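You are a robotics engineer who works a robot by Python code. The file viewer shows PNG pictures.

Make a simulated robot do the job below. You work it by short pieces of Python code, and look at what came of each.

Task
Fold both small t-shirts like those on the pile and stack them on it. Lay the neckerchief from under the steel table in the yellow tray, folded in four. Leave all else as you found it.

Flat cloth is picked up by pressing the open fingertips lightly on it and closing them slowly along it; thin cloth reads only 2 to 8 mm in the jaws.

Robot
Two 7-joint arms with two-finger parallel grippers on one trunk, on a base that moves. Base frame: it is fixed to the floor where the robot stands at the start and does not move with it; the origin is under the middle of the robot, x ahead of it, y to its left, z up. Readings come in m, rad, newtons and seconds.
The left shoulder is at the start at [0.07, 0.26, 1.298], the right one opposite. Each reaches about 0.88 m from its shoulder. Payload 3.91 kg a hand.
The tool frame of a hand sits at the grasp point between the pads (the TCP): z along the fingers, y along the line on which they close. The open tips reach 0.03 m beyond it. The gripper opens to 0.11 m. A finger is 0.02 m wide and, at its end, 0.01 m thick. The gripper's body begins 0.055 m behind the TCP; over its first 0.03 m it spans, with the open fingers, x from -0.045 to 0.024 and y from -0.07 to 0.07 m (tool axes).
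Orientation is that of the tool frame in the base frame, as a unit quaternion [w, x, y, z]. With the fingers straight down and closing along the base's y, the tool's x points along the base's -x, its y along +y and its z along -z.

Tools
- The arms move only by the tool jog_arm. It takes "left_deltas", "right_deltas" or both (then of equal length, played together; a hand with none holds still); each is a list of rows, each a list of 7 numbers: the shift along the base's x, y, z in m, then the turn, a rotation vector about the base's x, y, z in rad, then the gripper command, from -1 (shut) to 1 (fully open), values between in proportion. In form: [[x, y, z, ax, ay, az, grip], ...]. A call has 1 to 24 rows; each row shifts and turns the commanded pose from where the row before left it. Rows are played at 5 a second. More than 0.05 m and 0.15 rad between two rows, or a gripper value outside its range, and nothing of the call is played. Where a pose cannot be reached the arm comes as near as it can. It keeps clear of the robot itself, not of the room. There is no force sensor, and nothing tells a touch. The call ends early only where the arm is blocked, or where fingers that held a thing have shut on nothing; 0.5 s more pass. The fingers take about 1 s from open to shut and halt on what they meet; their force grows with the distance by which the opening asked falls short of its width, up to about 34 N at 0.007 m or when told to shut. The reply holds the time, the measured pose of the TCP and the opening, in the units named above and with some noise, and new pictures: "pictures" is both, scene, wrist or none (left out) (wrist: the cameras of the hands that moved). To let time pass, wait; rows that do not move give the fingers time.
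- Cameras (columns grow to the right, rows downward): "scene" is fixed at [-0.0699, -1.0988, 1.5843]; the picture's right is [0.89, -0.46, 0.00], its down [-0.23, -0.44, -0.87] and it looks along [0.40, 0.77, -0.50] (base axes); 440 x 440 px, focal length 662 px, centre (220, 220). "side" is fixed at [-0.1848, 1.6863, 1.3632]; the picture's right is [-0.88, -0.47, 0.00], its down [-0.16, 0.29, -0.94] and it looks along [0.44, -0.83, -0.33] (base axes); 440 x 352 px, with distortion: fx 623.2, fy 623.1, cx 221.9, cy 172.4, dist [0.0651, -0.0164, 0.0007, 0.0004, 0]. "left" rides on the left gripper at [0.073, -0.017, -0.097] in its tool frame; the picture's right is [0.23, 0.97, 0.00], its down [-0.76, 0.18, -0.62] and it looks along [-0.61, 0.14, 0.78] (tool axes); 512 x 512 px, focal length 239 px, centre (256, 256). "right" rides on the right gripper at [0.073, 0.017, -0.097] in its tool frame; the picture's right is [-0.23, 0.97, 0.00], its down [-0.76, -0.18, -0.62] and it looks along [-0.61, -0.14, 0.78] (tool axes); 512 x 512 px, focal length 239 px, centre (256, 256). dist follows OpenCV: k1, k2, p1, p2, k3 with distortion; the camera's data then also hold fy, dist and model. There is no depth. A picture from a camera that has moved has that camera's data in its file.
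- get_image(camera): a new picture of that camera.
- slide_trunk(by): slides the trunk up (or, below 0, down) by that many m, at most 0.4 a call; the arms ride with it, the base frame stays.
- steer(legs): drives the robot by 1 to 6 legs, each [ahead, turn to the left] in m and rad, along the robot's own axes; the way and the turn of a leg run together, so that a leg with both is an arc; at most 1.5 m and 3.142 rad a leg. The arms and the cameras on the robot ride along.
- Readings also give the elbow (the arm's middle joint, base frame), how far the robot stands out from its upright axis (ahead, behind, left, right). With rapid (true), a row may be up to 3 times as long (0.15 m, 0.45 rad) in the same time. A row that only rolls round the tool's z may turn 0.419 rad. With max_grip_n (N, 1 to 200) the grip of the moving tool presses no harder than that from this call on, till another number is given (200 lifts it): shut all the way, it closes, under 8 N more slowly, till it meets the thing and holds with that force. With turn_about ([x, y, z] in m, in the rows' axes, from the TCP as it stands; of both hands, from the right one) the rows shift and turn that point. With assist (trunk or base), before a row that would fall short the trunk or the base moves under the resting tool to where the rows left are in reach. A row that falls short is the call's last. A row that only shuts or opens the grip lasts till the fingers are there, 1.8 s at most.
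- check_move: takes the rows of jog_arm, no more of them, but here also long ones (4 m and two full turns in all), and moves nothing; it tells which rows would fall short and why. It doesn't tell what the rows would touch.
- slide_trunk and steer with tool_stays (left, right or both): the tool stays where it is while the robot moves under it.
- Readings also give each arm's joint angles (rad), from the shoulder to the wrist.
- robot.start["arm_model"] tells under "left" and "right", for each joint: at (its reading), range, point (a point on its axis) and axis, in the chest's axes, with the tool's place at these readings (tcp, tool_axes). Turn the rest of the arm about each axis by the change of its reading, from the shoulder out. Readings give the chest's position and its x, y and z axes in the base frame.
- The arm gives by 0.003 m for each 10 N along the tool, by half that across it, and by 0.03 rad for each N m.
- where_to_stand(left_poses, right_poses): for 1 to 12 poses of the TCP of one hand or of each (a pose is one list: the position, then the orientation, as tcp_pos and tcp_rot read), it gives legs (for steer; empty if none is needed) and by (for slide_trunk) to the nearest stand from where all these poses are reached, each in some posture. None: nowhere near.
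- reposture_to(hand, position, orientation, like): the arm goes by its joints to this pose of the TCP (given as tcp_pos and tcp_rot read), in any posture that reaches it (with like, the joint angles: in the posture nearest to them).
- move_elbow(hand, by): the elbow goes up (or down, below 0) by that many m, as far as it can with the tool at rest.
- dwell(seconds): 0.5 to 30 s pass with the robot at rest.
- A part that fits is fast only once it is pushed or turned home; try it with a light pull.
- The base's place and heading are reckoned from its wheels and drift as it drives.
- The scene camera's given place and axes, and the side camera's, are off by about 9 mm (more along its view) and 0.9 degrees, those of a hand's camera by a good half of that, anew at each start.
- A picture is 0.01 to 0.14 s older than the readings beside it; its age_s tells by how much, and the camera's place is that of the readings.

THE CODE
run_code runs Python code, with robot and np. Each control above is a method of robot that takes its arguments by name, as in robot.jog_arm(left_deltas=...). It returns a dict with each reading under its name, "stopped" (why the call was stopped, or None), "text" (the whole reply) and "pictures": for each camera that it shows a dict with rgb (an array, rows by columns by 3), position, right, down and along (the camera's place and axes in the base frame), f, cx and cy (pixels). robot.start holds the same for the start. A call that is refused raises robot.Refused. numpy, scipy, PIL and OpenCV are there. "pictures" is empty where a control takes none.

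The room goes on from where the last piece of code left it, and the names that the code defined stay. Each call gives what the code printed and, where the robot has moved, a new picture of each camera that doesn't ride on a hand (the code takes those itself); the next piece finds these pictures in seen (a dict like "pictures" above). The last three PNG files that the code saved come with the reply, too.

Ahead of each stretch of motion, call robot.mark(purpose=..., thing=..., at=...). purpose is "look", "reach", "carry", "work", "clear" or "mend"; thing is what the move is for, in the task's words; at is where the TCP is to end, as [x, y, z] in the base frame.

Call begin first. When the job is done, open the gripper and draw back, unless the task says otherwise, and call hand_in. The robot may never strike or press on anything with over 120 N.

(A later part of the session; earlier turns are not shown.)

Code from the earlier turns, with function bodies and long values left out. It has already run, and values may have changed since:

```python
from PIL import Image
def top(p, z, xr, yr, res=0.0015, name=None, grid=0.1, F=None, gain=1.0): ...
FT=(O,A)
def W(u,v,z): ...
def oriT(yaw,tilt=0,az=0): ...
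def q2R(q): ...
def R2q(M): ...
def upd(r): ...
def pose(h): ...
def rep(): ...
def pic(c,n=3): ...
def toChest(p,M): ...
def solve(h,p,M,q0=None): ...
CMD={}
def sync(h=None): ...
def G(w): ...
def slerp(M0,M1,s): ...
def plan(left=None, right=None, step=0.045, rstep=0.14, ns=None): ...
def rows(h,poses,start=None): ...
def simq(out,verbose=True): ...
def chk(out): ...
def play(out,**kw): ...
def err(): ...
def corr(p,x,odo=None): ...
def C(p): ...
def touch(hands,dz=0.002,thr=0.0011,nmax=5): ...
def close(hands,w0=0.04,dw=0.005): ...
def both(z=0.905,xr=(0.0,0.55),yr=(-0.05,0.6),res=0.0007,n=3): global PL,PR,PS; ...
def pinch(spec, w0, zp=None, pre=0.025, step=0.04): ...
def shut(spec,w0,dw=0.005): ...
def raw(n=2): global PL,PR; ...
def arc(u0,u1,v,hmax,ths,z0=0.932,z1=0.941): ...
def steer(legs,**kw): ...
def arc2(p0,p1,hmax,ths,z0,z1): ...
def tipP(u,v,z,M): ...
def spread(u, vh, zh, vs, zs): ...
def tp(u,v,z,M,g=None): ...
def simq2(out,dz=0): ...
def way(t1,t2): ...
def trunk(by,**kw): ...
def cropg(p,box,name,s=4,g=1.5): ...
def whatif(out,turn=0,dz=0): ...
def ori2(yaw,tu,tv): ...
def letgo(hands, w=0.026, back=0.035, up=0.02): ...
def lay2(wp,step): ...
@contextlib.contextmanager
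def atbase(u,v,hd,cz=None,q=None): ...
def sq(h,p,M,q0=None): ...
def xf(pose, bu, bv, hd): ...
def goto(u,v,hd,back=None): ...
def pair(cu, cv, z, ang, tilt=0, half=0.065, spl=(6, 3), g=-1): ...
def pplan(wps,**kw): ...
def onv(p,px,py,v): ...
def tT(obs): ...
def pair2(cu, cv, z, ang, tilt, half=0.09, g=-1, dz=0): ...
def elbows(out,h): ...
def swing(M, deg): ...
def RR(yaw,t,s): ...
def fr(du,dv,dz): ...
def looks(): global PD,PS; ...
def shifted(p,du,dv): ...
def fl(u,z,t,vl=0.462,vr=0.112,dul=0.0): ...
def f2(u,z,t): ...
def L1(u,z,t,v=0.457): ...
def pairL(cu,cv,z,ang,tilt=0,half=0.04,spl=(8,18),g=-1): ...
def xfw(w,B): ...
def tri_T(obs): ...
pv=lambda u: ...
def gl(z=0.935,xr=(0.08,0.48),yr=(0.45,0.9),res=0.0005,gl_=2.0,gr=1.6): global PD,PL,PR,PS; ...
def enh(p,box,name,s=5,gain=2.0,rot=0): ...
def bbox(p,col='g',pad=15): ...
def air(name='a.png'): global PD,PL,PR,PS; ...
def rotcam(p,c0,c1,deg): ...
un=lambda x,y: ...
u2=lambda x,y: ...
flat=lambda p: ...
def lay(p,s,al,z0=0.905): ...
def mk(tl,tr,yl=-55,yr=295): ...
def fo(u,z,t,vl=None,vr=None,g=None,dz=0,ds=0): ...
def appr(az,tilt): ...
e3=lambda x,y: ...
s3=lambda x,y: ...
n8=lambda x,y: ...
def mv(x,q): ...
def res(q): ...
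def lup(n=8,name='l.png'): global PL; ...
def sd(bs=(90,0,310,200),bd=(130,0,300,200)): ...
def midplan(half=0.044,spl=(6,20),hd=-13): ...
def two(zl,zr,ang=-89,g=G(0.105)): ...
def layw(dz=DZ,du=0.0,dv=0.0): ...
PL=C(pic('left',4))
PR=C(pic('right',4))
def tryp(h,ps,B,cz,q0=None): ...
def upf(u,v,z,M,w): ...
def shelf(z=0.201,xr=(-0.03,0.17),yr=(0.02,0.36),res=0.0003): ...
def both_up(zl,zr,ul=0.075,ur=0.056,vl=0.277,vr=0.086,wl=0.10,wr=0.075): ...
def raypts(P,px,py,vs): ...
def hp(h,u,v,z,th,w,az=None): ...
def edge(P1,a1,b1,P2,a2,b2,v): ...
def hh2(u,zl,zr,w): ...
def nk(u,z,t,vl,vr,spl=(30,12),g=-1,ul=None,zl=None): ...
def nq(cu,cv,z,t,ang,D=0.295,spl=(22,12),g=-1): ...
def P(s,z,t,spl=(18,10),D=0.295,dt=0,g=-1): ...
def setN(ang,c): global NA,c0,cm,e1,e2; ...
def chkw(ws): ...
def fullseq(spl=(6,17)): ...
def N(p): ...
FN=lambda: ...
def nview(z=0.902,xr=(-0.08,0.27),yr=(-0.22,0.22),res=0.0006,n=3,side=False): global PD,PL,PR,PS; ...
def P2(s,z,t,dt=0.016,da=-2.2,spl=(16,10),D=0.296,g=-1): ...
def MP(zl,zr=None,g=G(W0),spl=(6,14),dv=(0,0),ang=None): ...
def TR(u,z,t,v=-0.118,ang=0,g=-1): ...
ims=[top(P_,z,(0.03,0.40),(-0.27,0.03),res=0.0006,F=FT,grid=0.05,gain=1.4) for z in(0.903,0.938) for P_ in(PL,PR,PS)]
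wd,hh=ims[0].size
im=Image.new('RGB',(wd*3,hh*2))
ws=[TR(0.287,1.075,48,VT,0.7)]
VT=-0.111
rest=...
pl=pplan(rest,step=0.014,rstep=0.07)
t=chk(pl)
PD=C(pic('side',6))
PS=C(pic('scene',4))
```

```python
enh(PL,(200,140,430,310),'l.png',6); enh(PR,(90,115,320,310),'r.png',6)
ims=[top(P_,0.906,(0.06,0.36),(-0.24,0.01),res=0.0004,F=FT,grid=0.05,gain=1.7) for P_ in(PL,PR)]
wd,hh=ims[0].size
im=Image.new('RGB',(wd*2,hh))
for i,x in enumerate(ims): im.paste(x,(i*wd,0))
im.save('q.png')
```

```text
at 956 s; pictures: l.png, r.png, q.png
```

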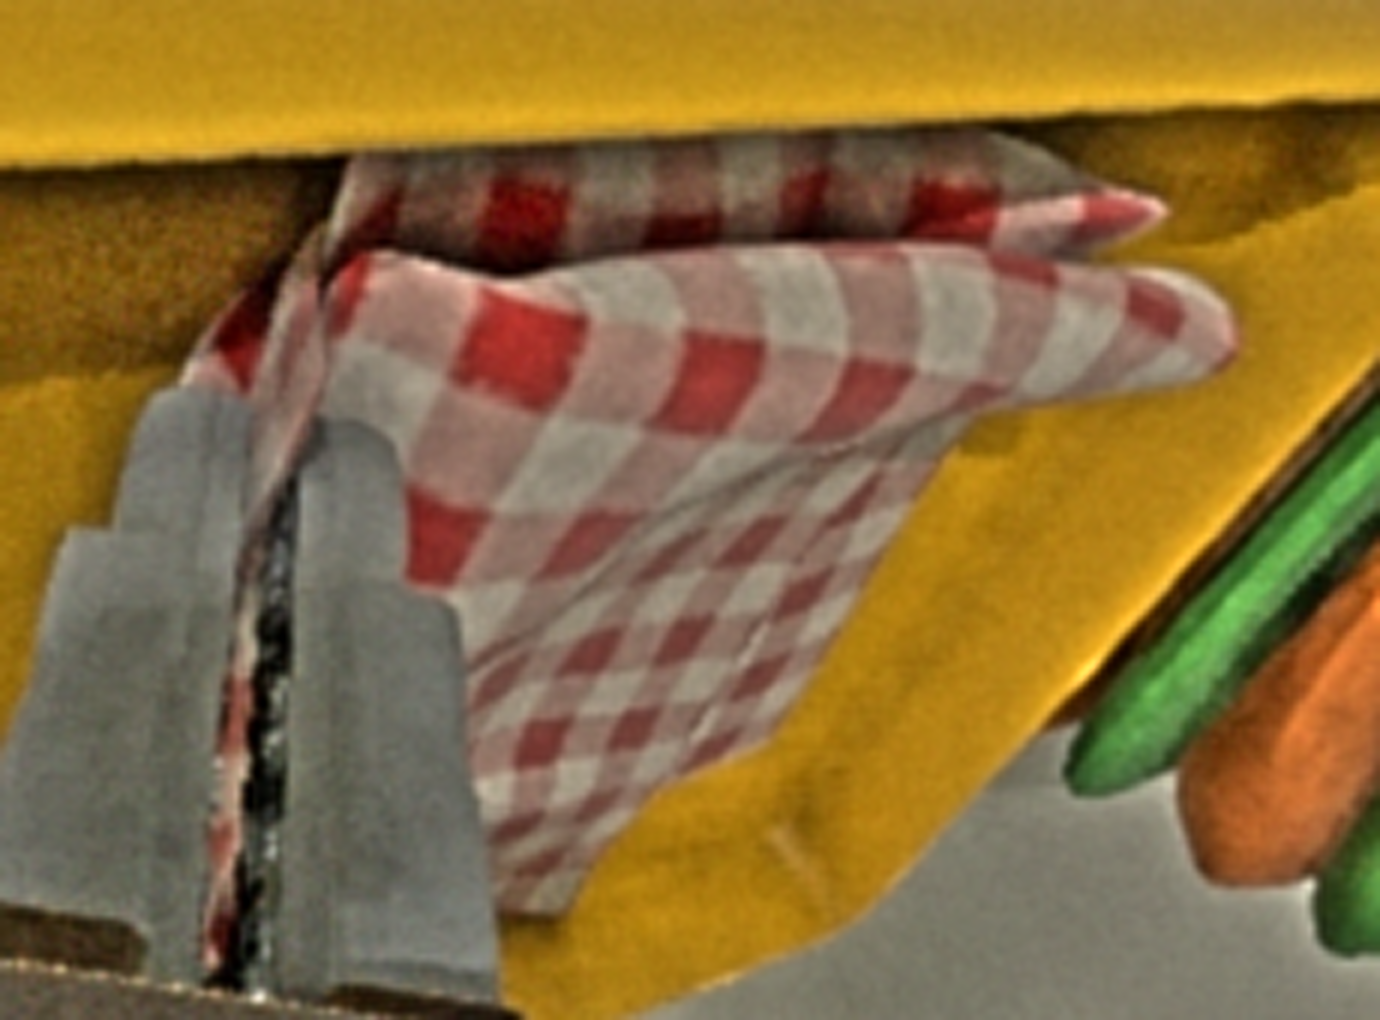

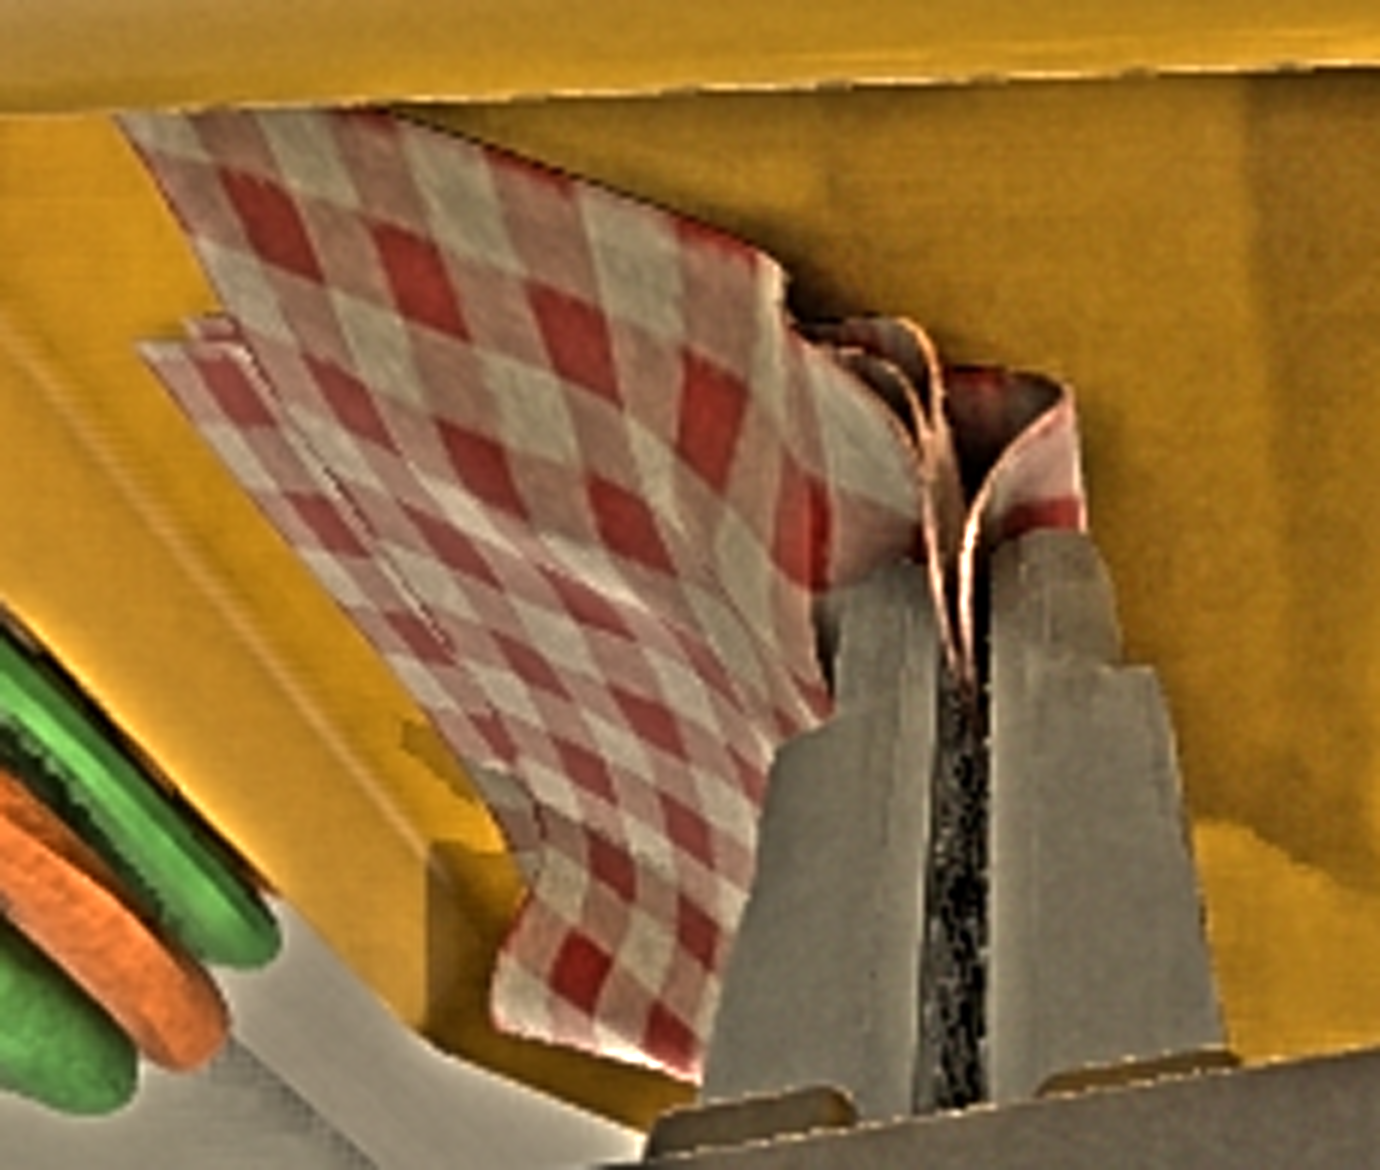

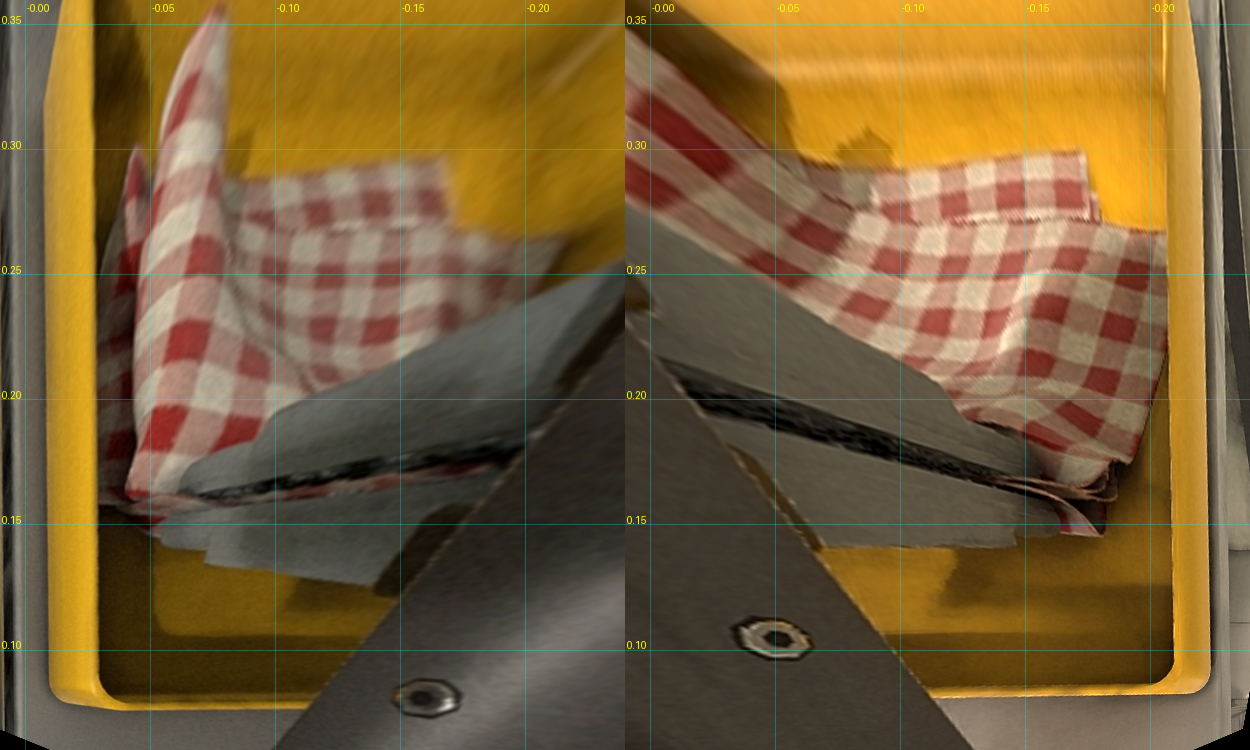

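```python
robot.mark(purpose='clear',thing='neckerchief',at=W(0.12,-0.111,1.11).tolist())
kw={}
up=pair(0.135,VT,1.09,0,22,0.075,(8,8),G(0.05))
for h in('left','right'):
    p,M,g=CMD[h]; p1=p+np.array([0,0,0.004])
    kw[h]=[(p1,None,G(0.026)),(None,None,None),(p1-M[:,2]*0.05+(W(0,0,0)-W(0.008,0,0)),None,None),up[h]]
pl=plan(**kw,ns=[3,1,5,0],step=0.03); t=chk(pl)
if 'every' in t: play(pl); err()
raw(4)
PS=C(pic('scene',6)); enh(PS,(310,150,440,280),'s.png',7)
def trayv(z=0.907):
    ims=[top(P_,z,(0.06,0.36),(-0.24,0.01),res=0.0004,F=FT,grid=0.05,gain=1.5) for P_ in(PL,PR)]
    wd,hh=ims[0].size
    im=Image.new('RGB',(wd*2,hh))
    for i,x in enumerate(ims): im.paste(x,(i*wd,0))
    im.save('q.png')
trayv()
```

```text
check: every row is in reach
left meas [ 0.1249 -0.0327  1.1169] d [ 0.001  -0.0008 -0.0006] rot [-0.003  0.002  0.003] w 0.0504
right meas [ 0.1241 -0.1873  1.1171] d [ 0.0002  0.0028 -0.0004] rot [ 0.003  0.003 -0.006] w 0.0498
at 960 s; pictures: scene, side, lr.png, s.png, q.png
```

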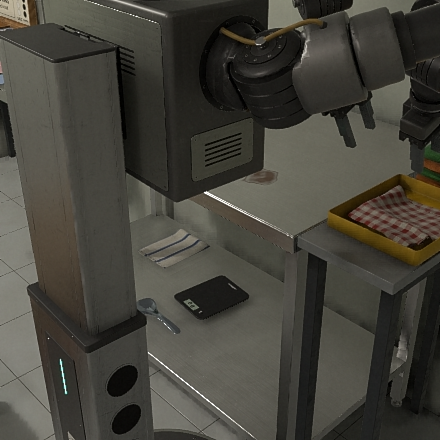

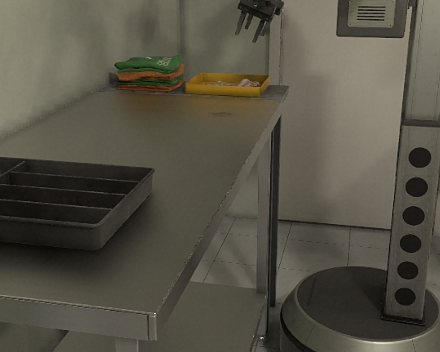

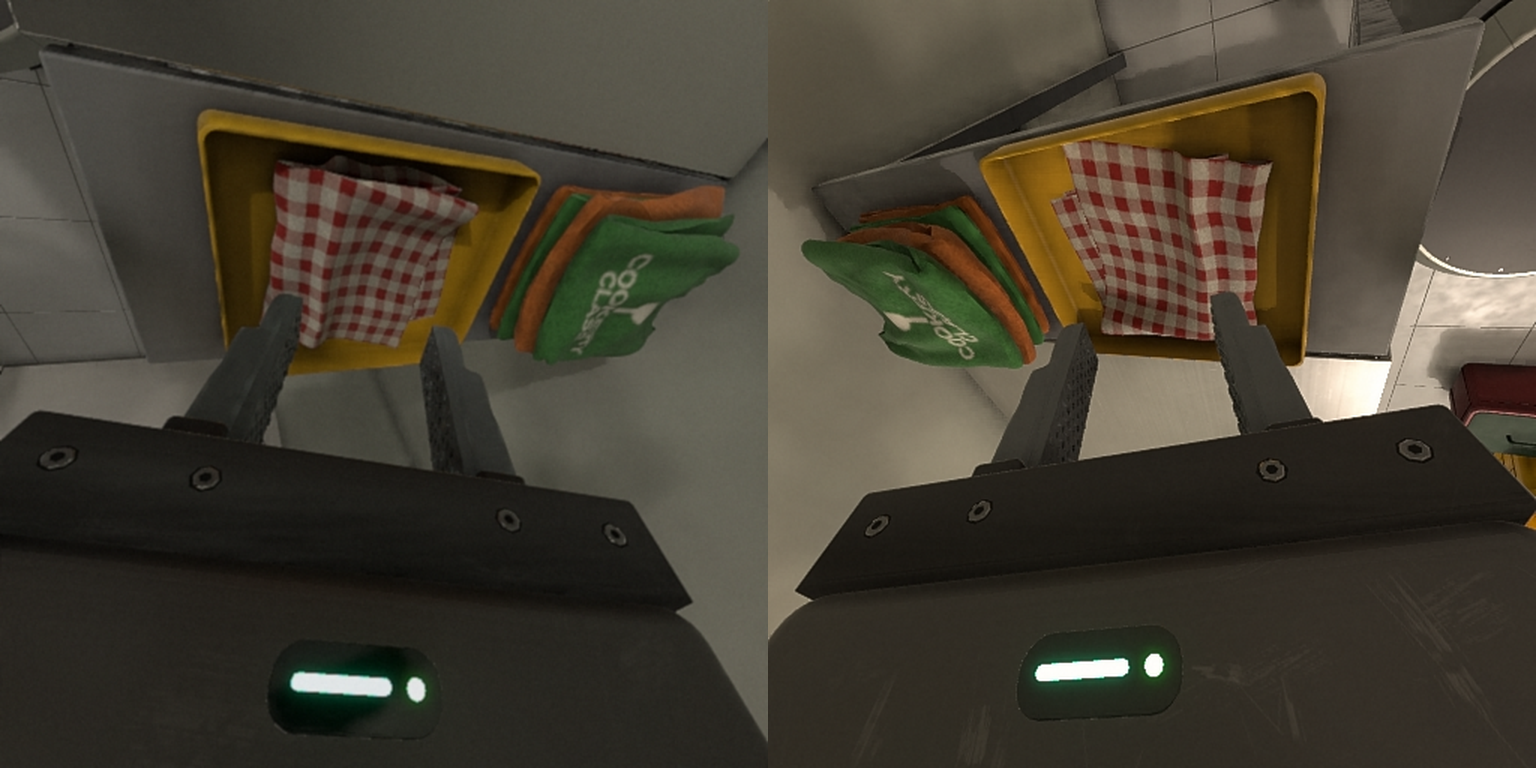

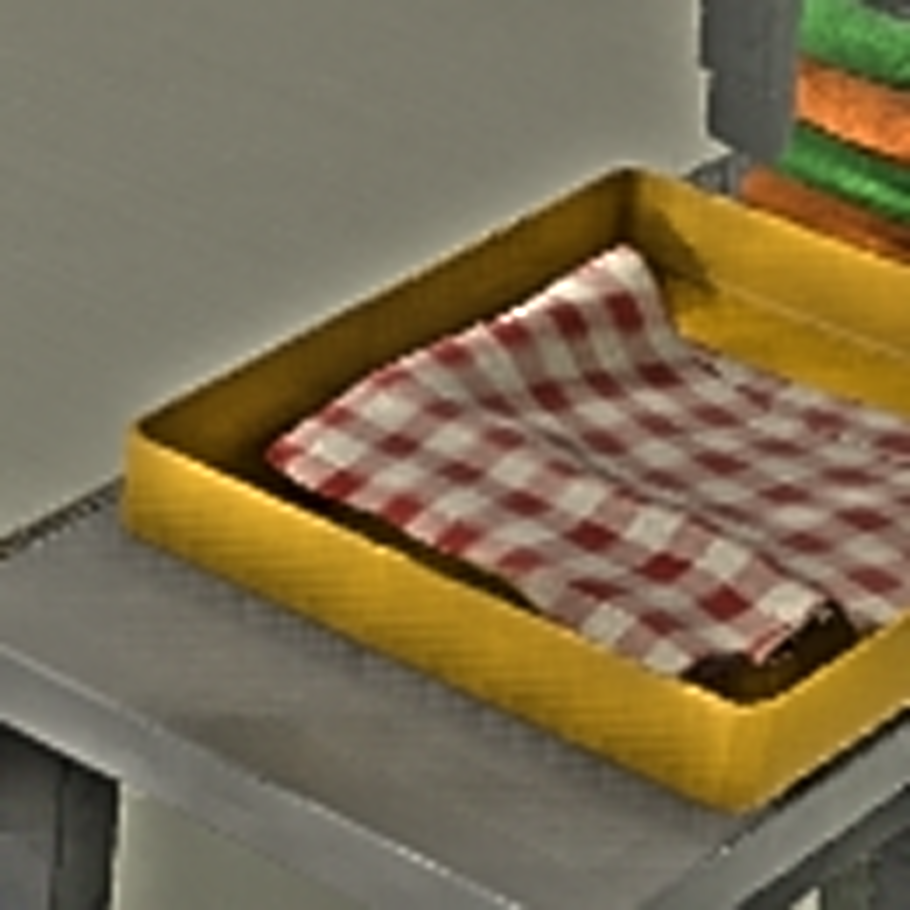

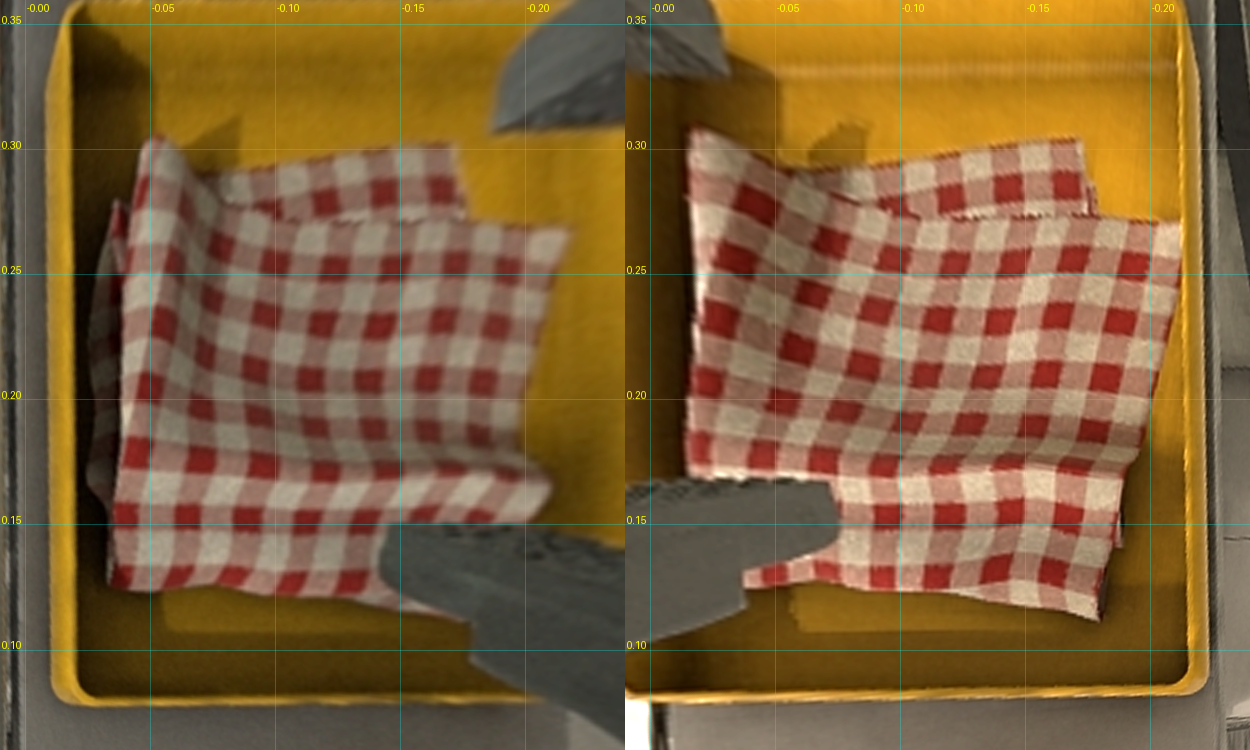

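```python
robot.mark(purpose='mend',thing='neckerchief',at=W(0.266,-0.195,0.933).tolist())
MV=ori2(90,0,0)
pl=plan(right=[tp(0.25,-0.193,1.0,ori2(90,4,2),G(0.042)),tp(0.266,-0.194,0.945,MV,G(0.042))],step=0.03); t=chk(pl)
if 'every' in t: play(pl); err()
raw(4); trayv(0.904)
```

```text
check: every row is in reach
left meas [ 0.1247 -0.0324  1.117 ] d [ 0.0008 -0.0006 -0.0005] rot [-0.003  0.002  0.003] w 0.0504
right meas [ 0.2663 -0.192   0.9746] d [ 0.0003  0.002  -0.0004] rot [-0.002 -0.003 -0.001] w 0.0437
at 963 s; pictures: scene, side, lr.png, q.png
```

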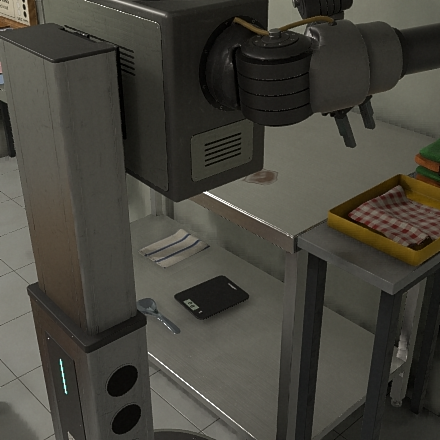

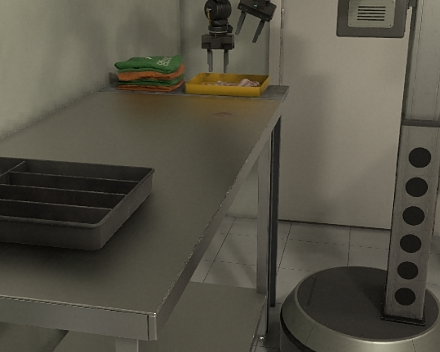

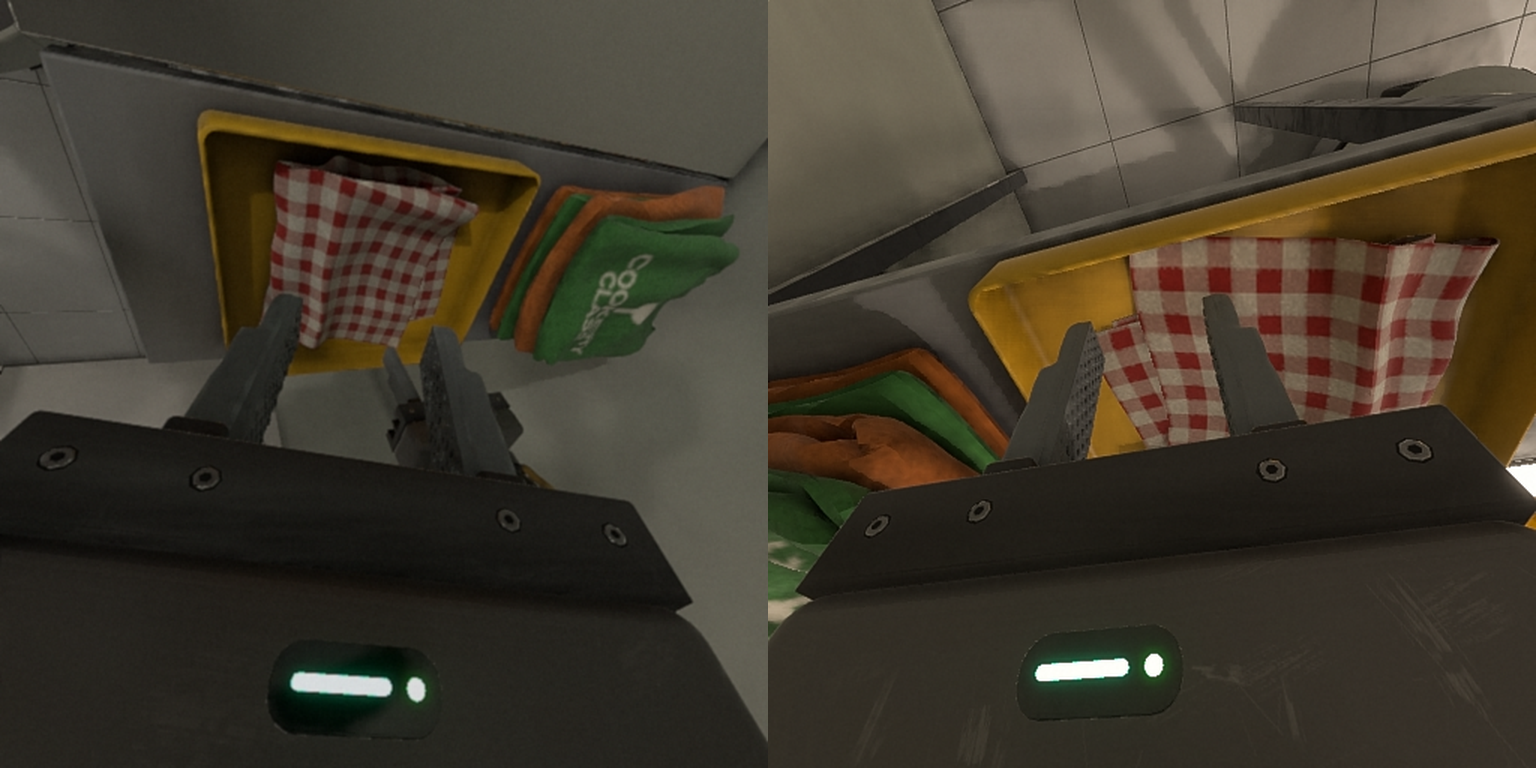

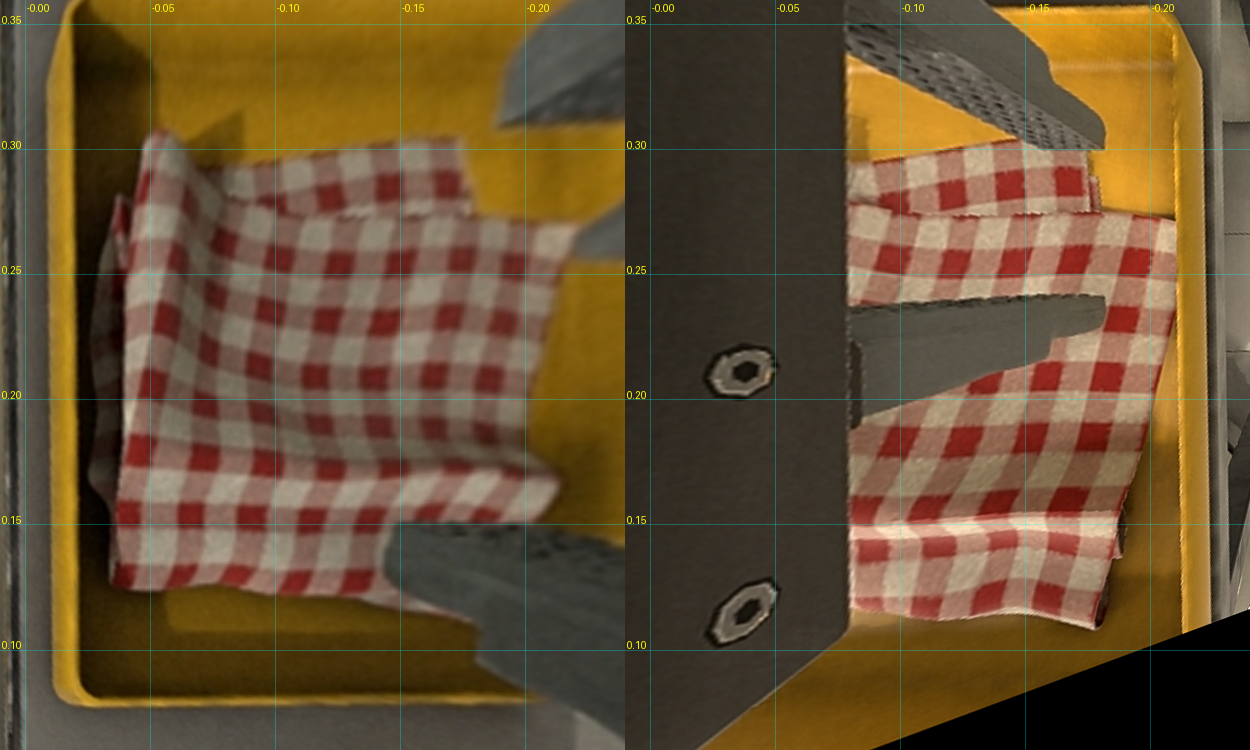

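```python
pl=plan(right=[tp(0.264,-0.1975,0.915,MV),tp(0.264,-0.1975,0.9065,MV),tp(0.264,-0.1975,0.903,MV),(None,None,None)],step=[0.016,0.005,0.002,1]); t=chk(pl)
if 'every' in t: play(pl); err()
raw(3)
```

```text
check: every row is in reach
left meas [ 0.124  -0.0321  1.1173] d [ 0.0001 -0.0003 -0.0002] rot [-0.003  0.002  0.003] w 0.0504
right meas [ 0.2648 -0.1954  0.9359] d [0.0008 0.0021 0.0029] rot [-0.001 -0.002 -0.001] w 0.0437
at 964 s; pictures: scene, side, lr.png
```

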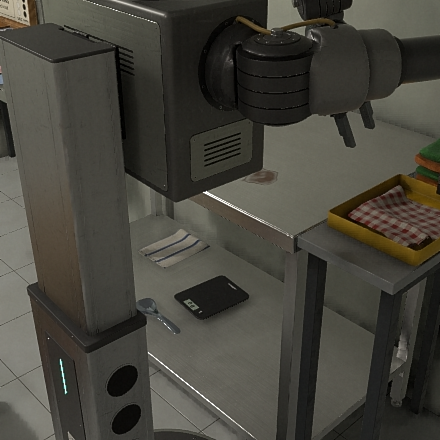

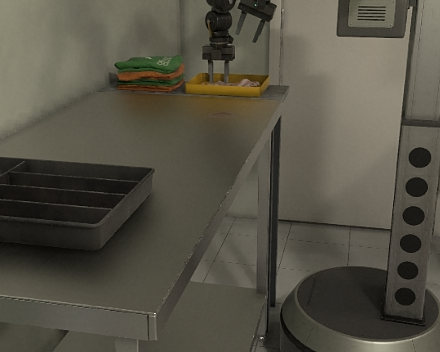

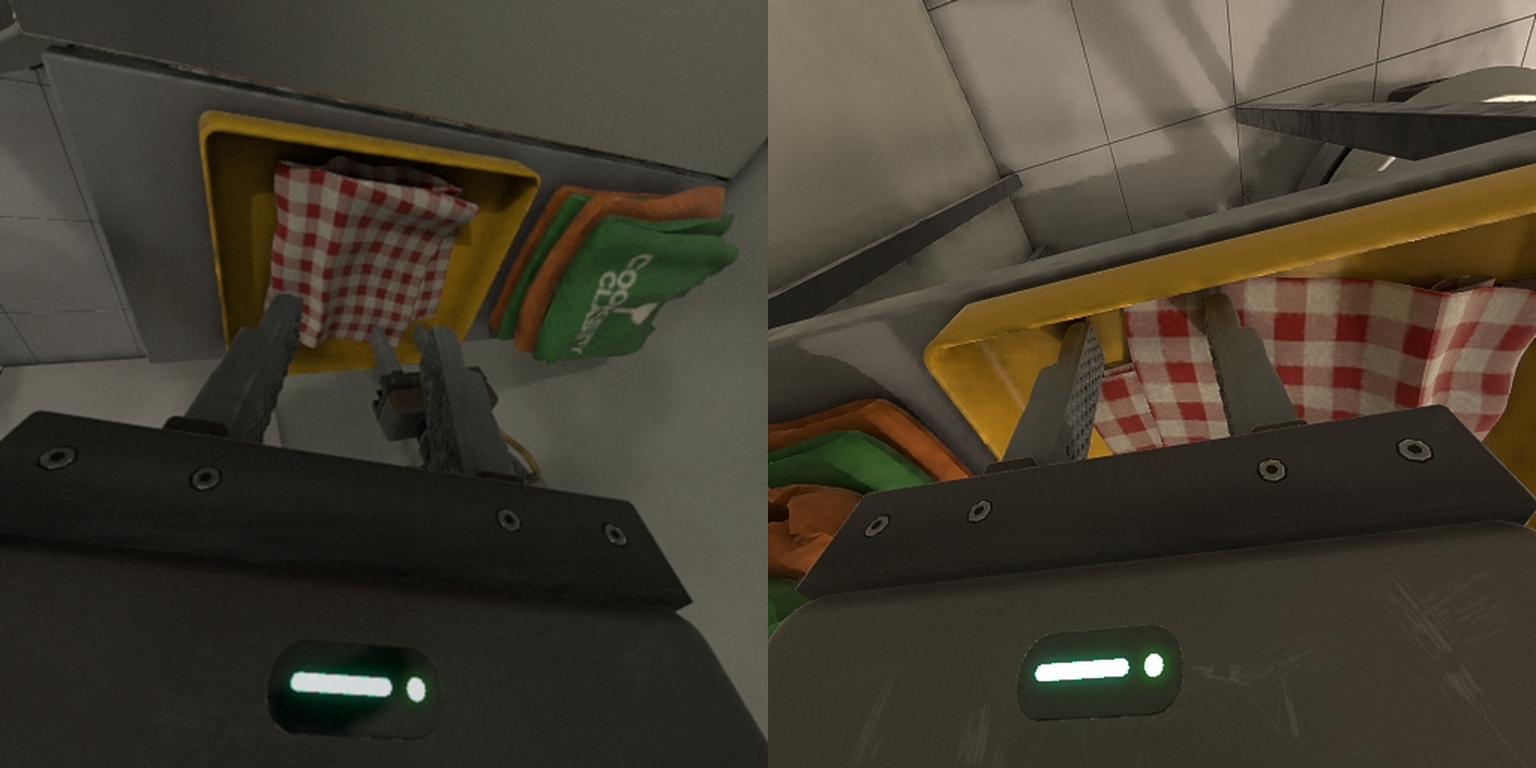

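```python
pl=plan(right=[tp(0.264,-0.1975,0.9044,MV)]); play(pl)
shut({'right':((0,0),None,(0,0))},0.042,0.005)
raw(3); trayv(0.906)
```

```text
left meas [ 0.1243 -0.0322  1.1172] d [ 0.0004 -0.0004 -0.0003] rot [-0.003  0.002  0.003] w 0.0504
right meas [ 0.2646 -0.1952  0.9358] d [0.0006 0.0023 0.0014] rot [-0.     0.003 -0.001] w 0.0028
at 973 s; pictures: scene, side, lr.png, q.png
```

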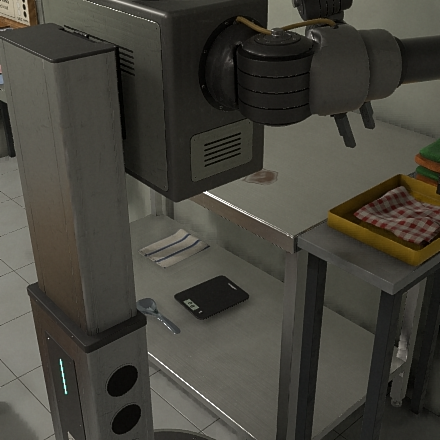

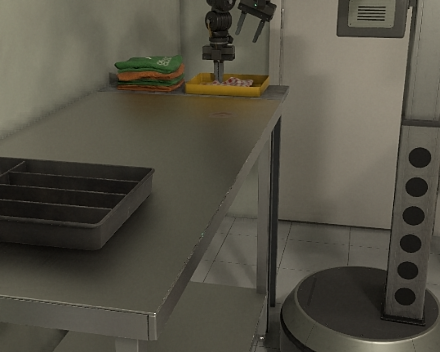

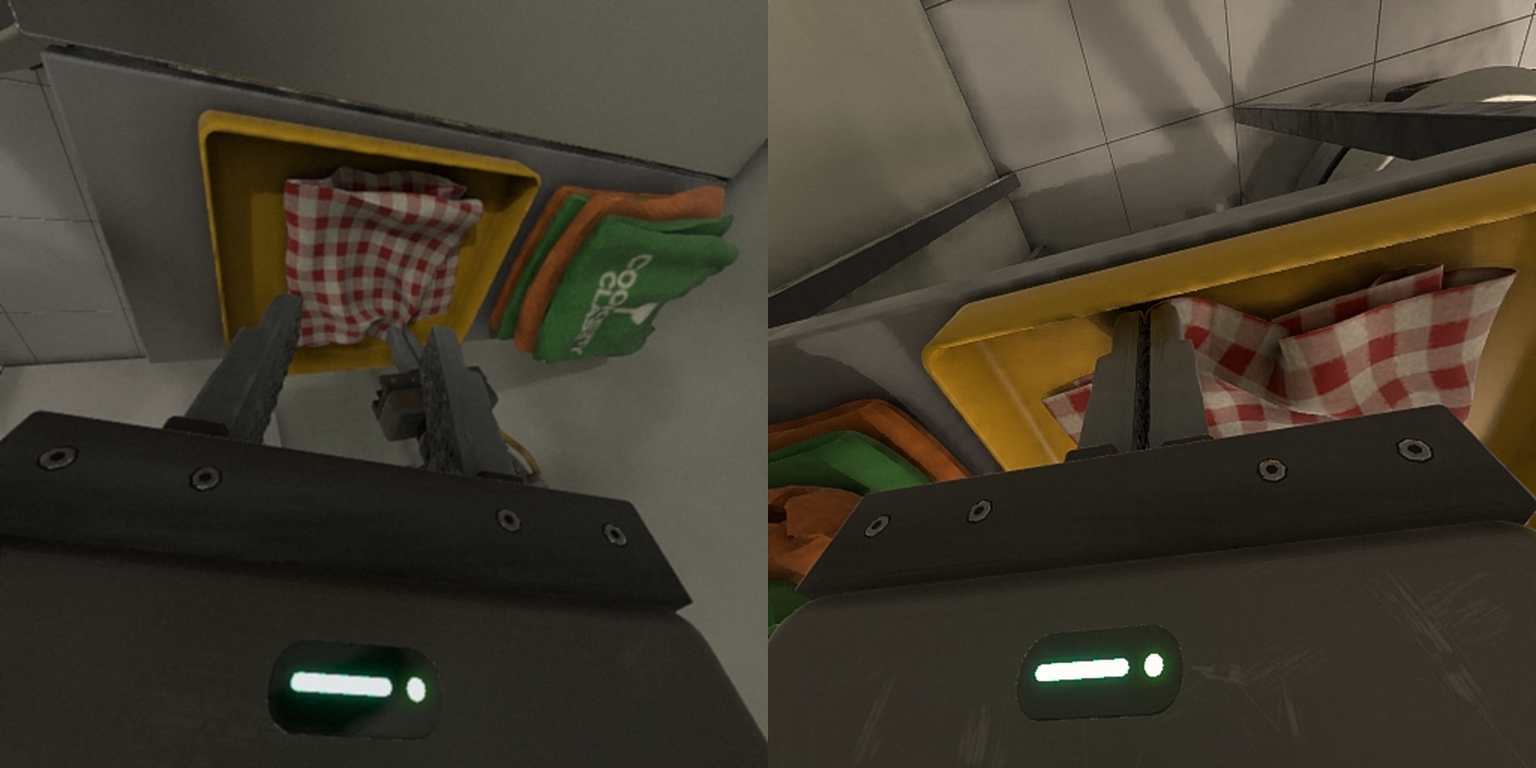

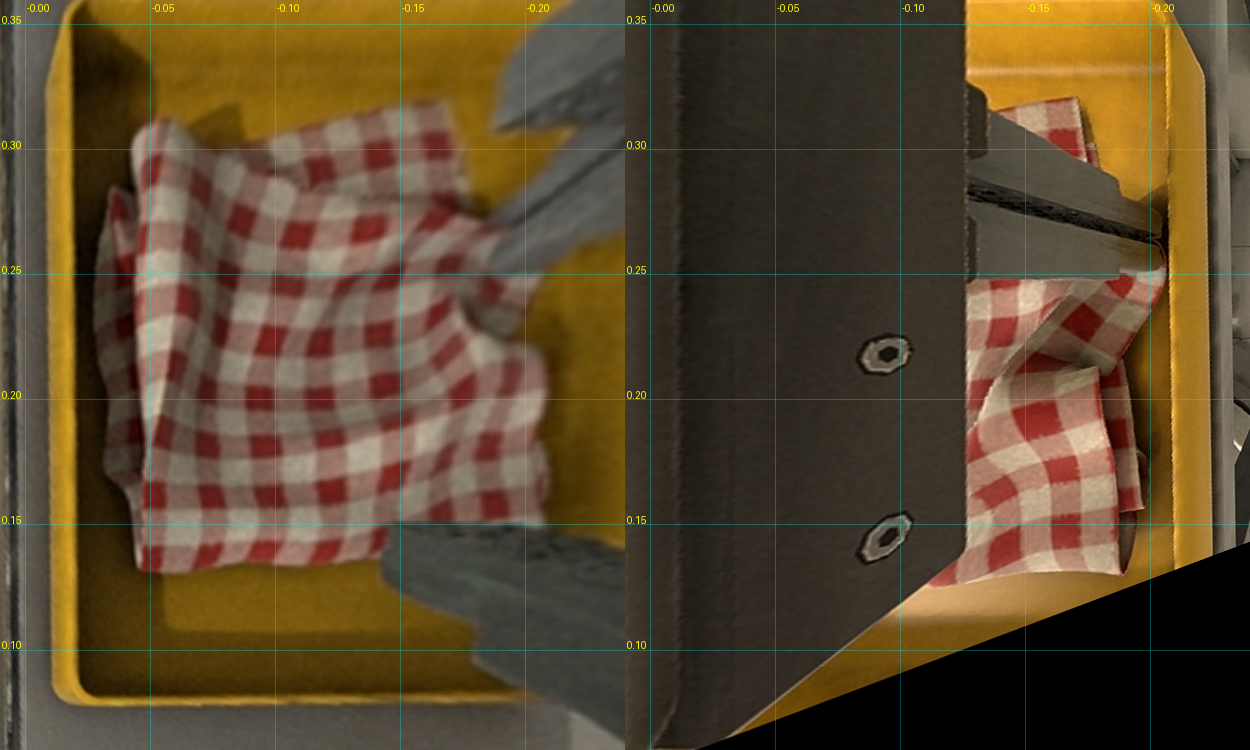

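```python
robot.mark(purpose='mend',thing='neckerchief',at=W(0.279,-0.166,0.95).tolist())
M2=ori2(97,0,0)
pl=plan(right=[tp(0.266,-0.19,0.932,MV),tp(0.276,-0.168,0.938,M2),tp(0.279,-0.165,0.921,M2)],step=0.009); t=chk(pl)
if 'every' in t: play(pl); err()
raw(3); trayv(0.908)
PS=C(pic('scene',6)); enh(PS,(310,150,440,280),'s.png',7)
```

```text
check: every row is in reach
left meas [ 0.1248 -0.0323  1.117 ] d [ 0.0009 -0.0005 -0.0005] rot [-0.003  0.002  0.003] w 0.0504
right meas [ 0.279  -0.1638  0.9503] d [ 0.      0.0012 -0.0007] rot [-0.002  0.004 -0.004] w 0.002
at 975 s; pictures: scene, side, lr.png, q.png, s.png
```

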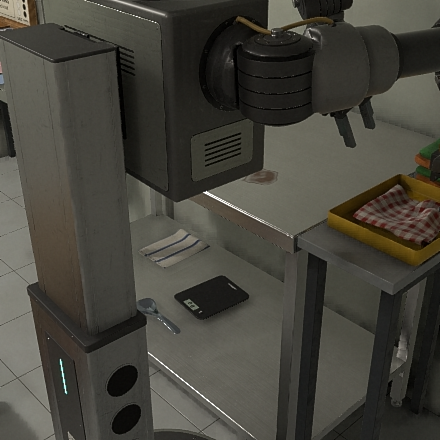

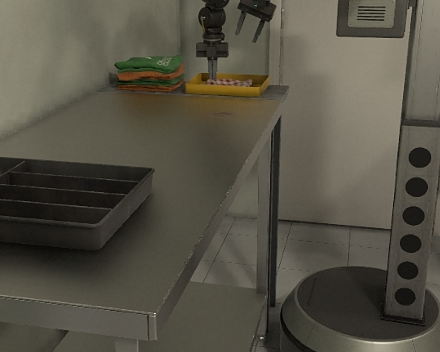

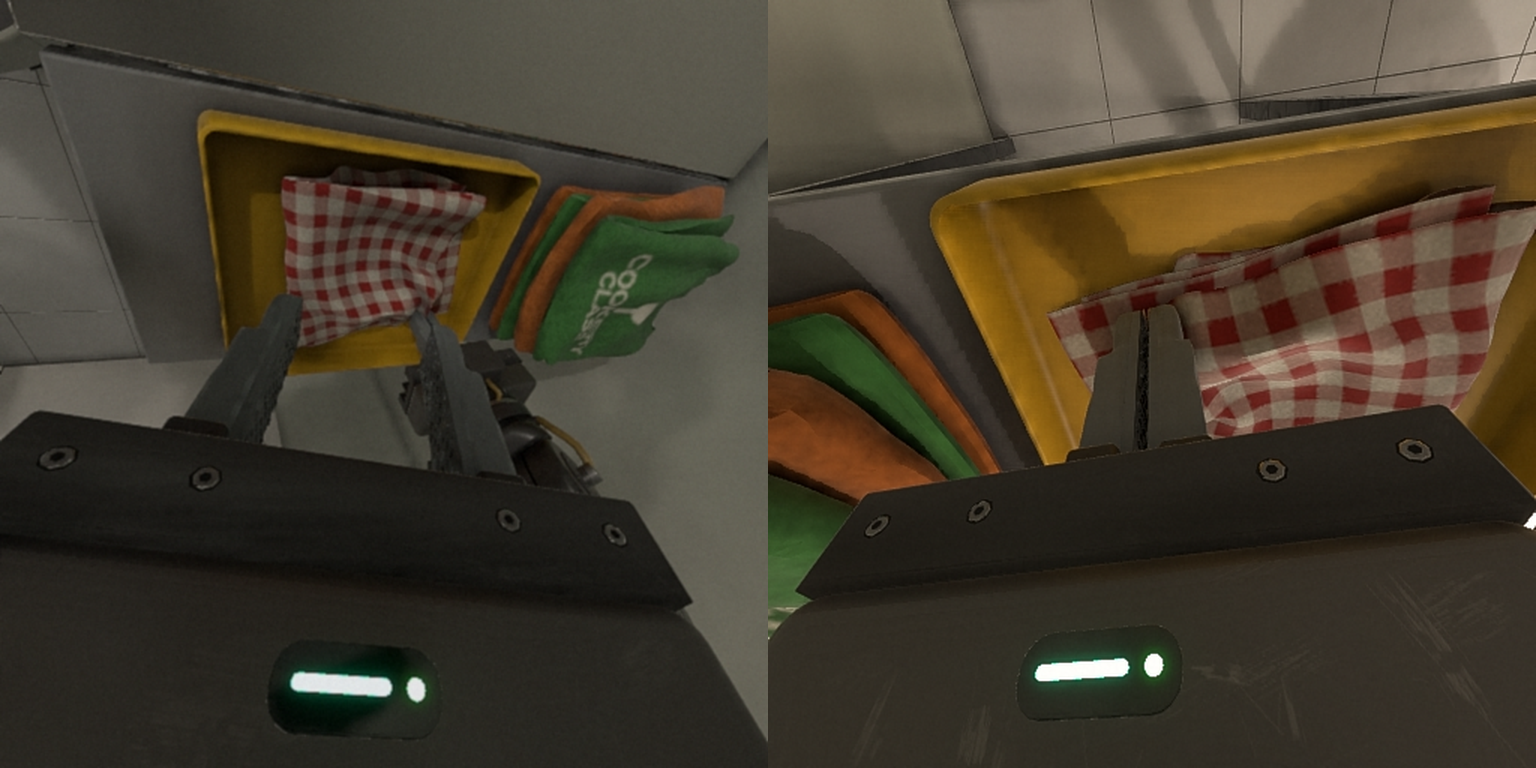

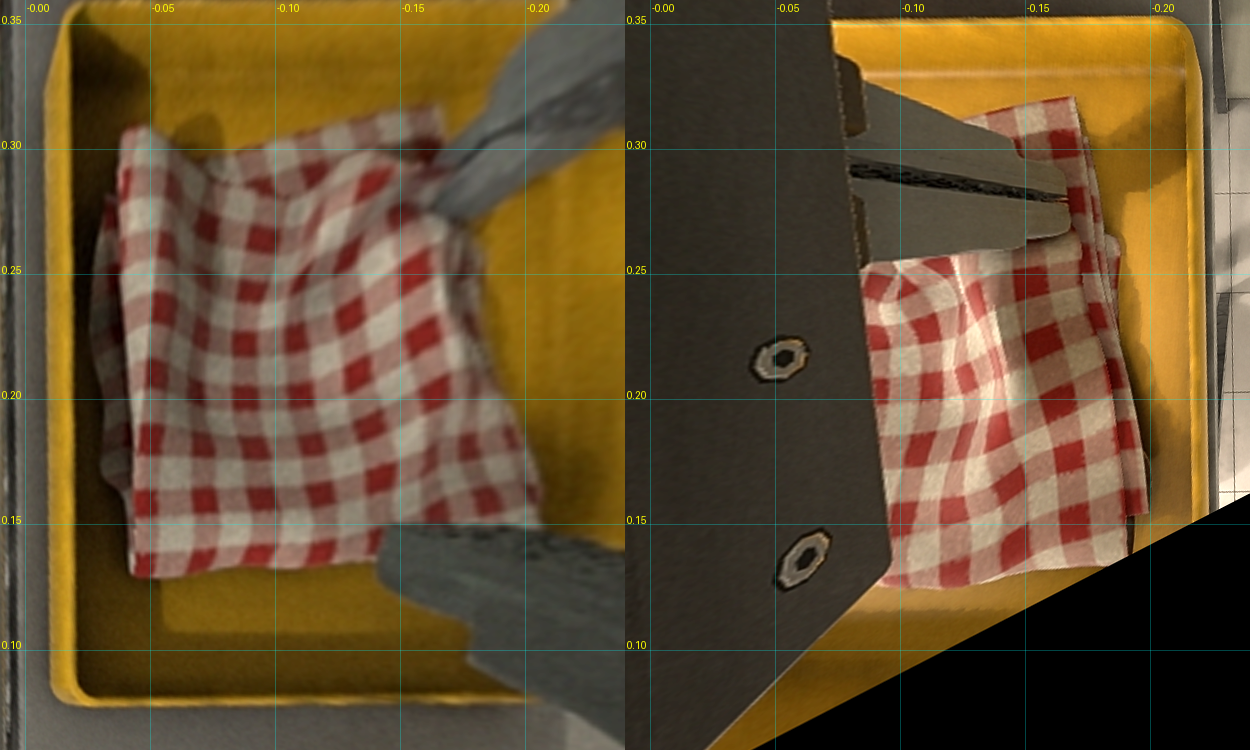

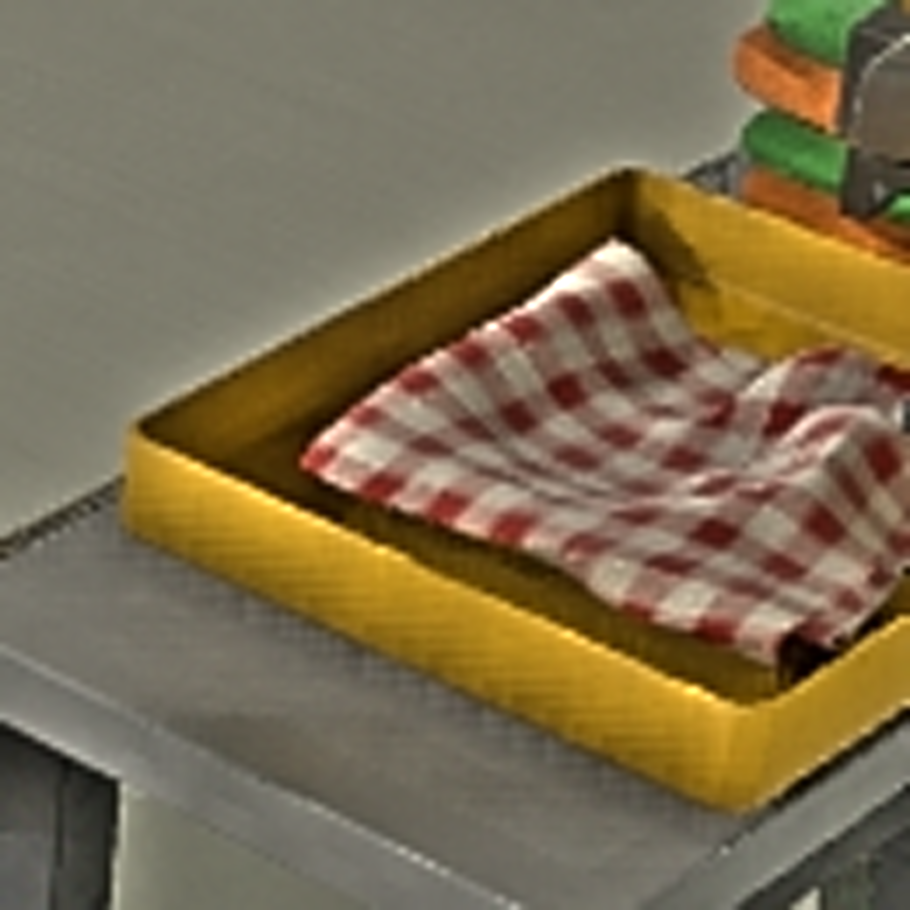

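```python
robot.mark(purpose='clear',thing='neckerchief',at=W(0.2,-0.2,1.11).tolist())
pl=plan(right=[tp(0.284,-0.165,0.923,M2,G(0.03)),(None,None,None),tp(0.286,-0.165,0.97,M2),tp(0.2,-0.2,1.085,ori2(90,10,5),G(0.06))],ns=[3,1,4,0],step=0.035); t=chk(pl)
if 'every' in t: play(pl); err()
raw(4); trayv(0.908)
PS=C(pic('scene',6)); enh(PS,(310,150,440,280),'s.png',7)
```

```text
check: every row is in reach
left meas [ 0.1246 -0.0323  1.117 ] d [ 0.0007 -0.0004 -0.0005] rot [-0.003  0.002  0.003] w 0.0504
right meas [ 0.1946 -0.2006  1.1146] d [-0.0002  0.002   0.0002] rot [ 0.    -0.001 -0.003] w 0.0602
at 979 s; pictures: scene, side, lr.png, q.png, s.png
```

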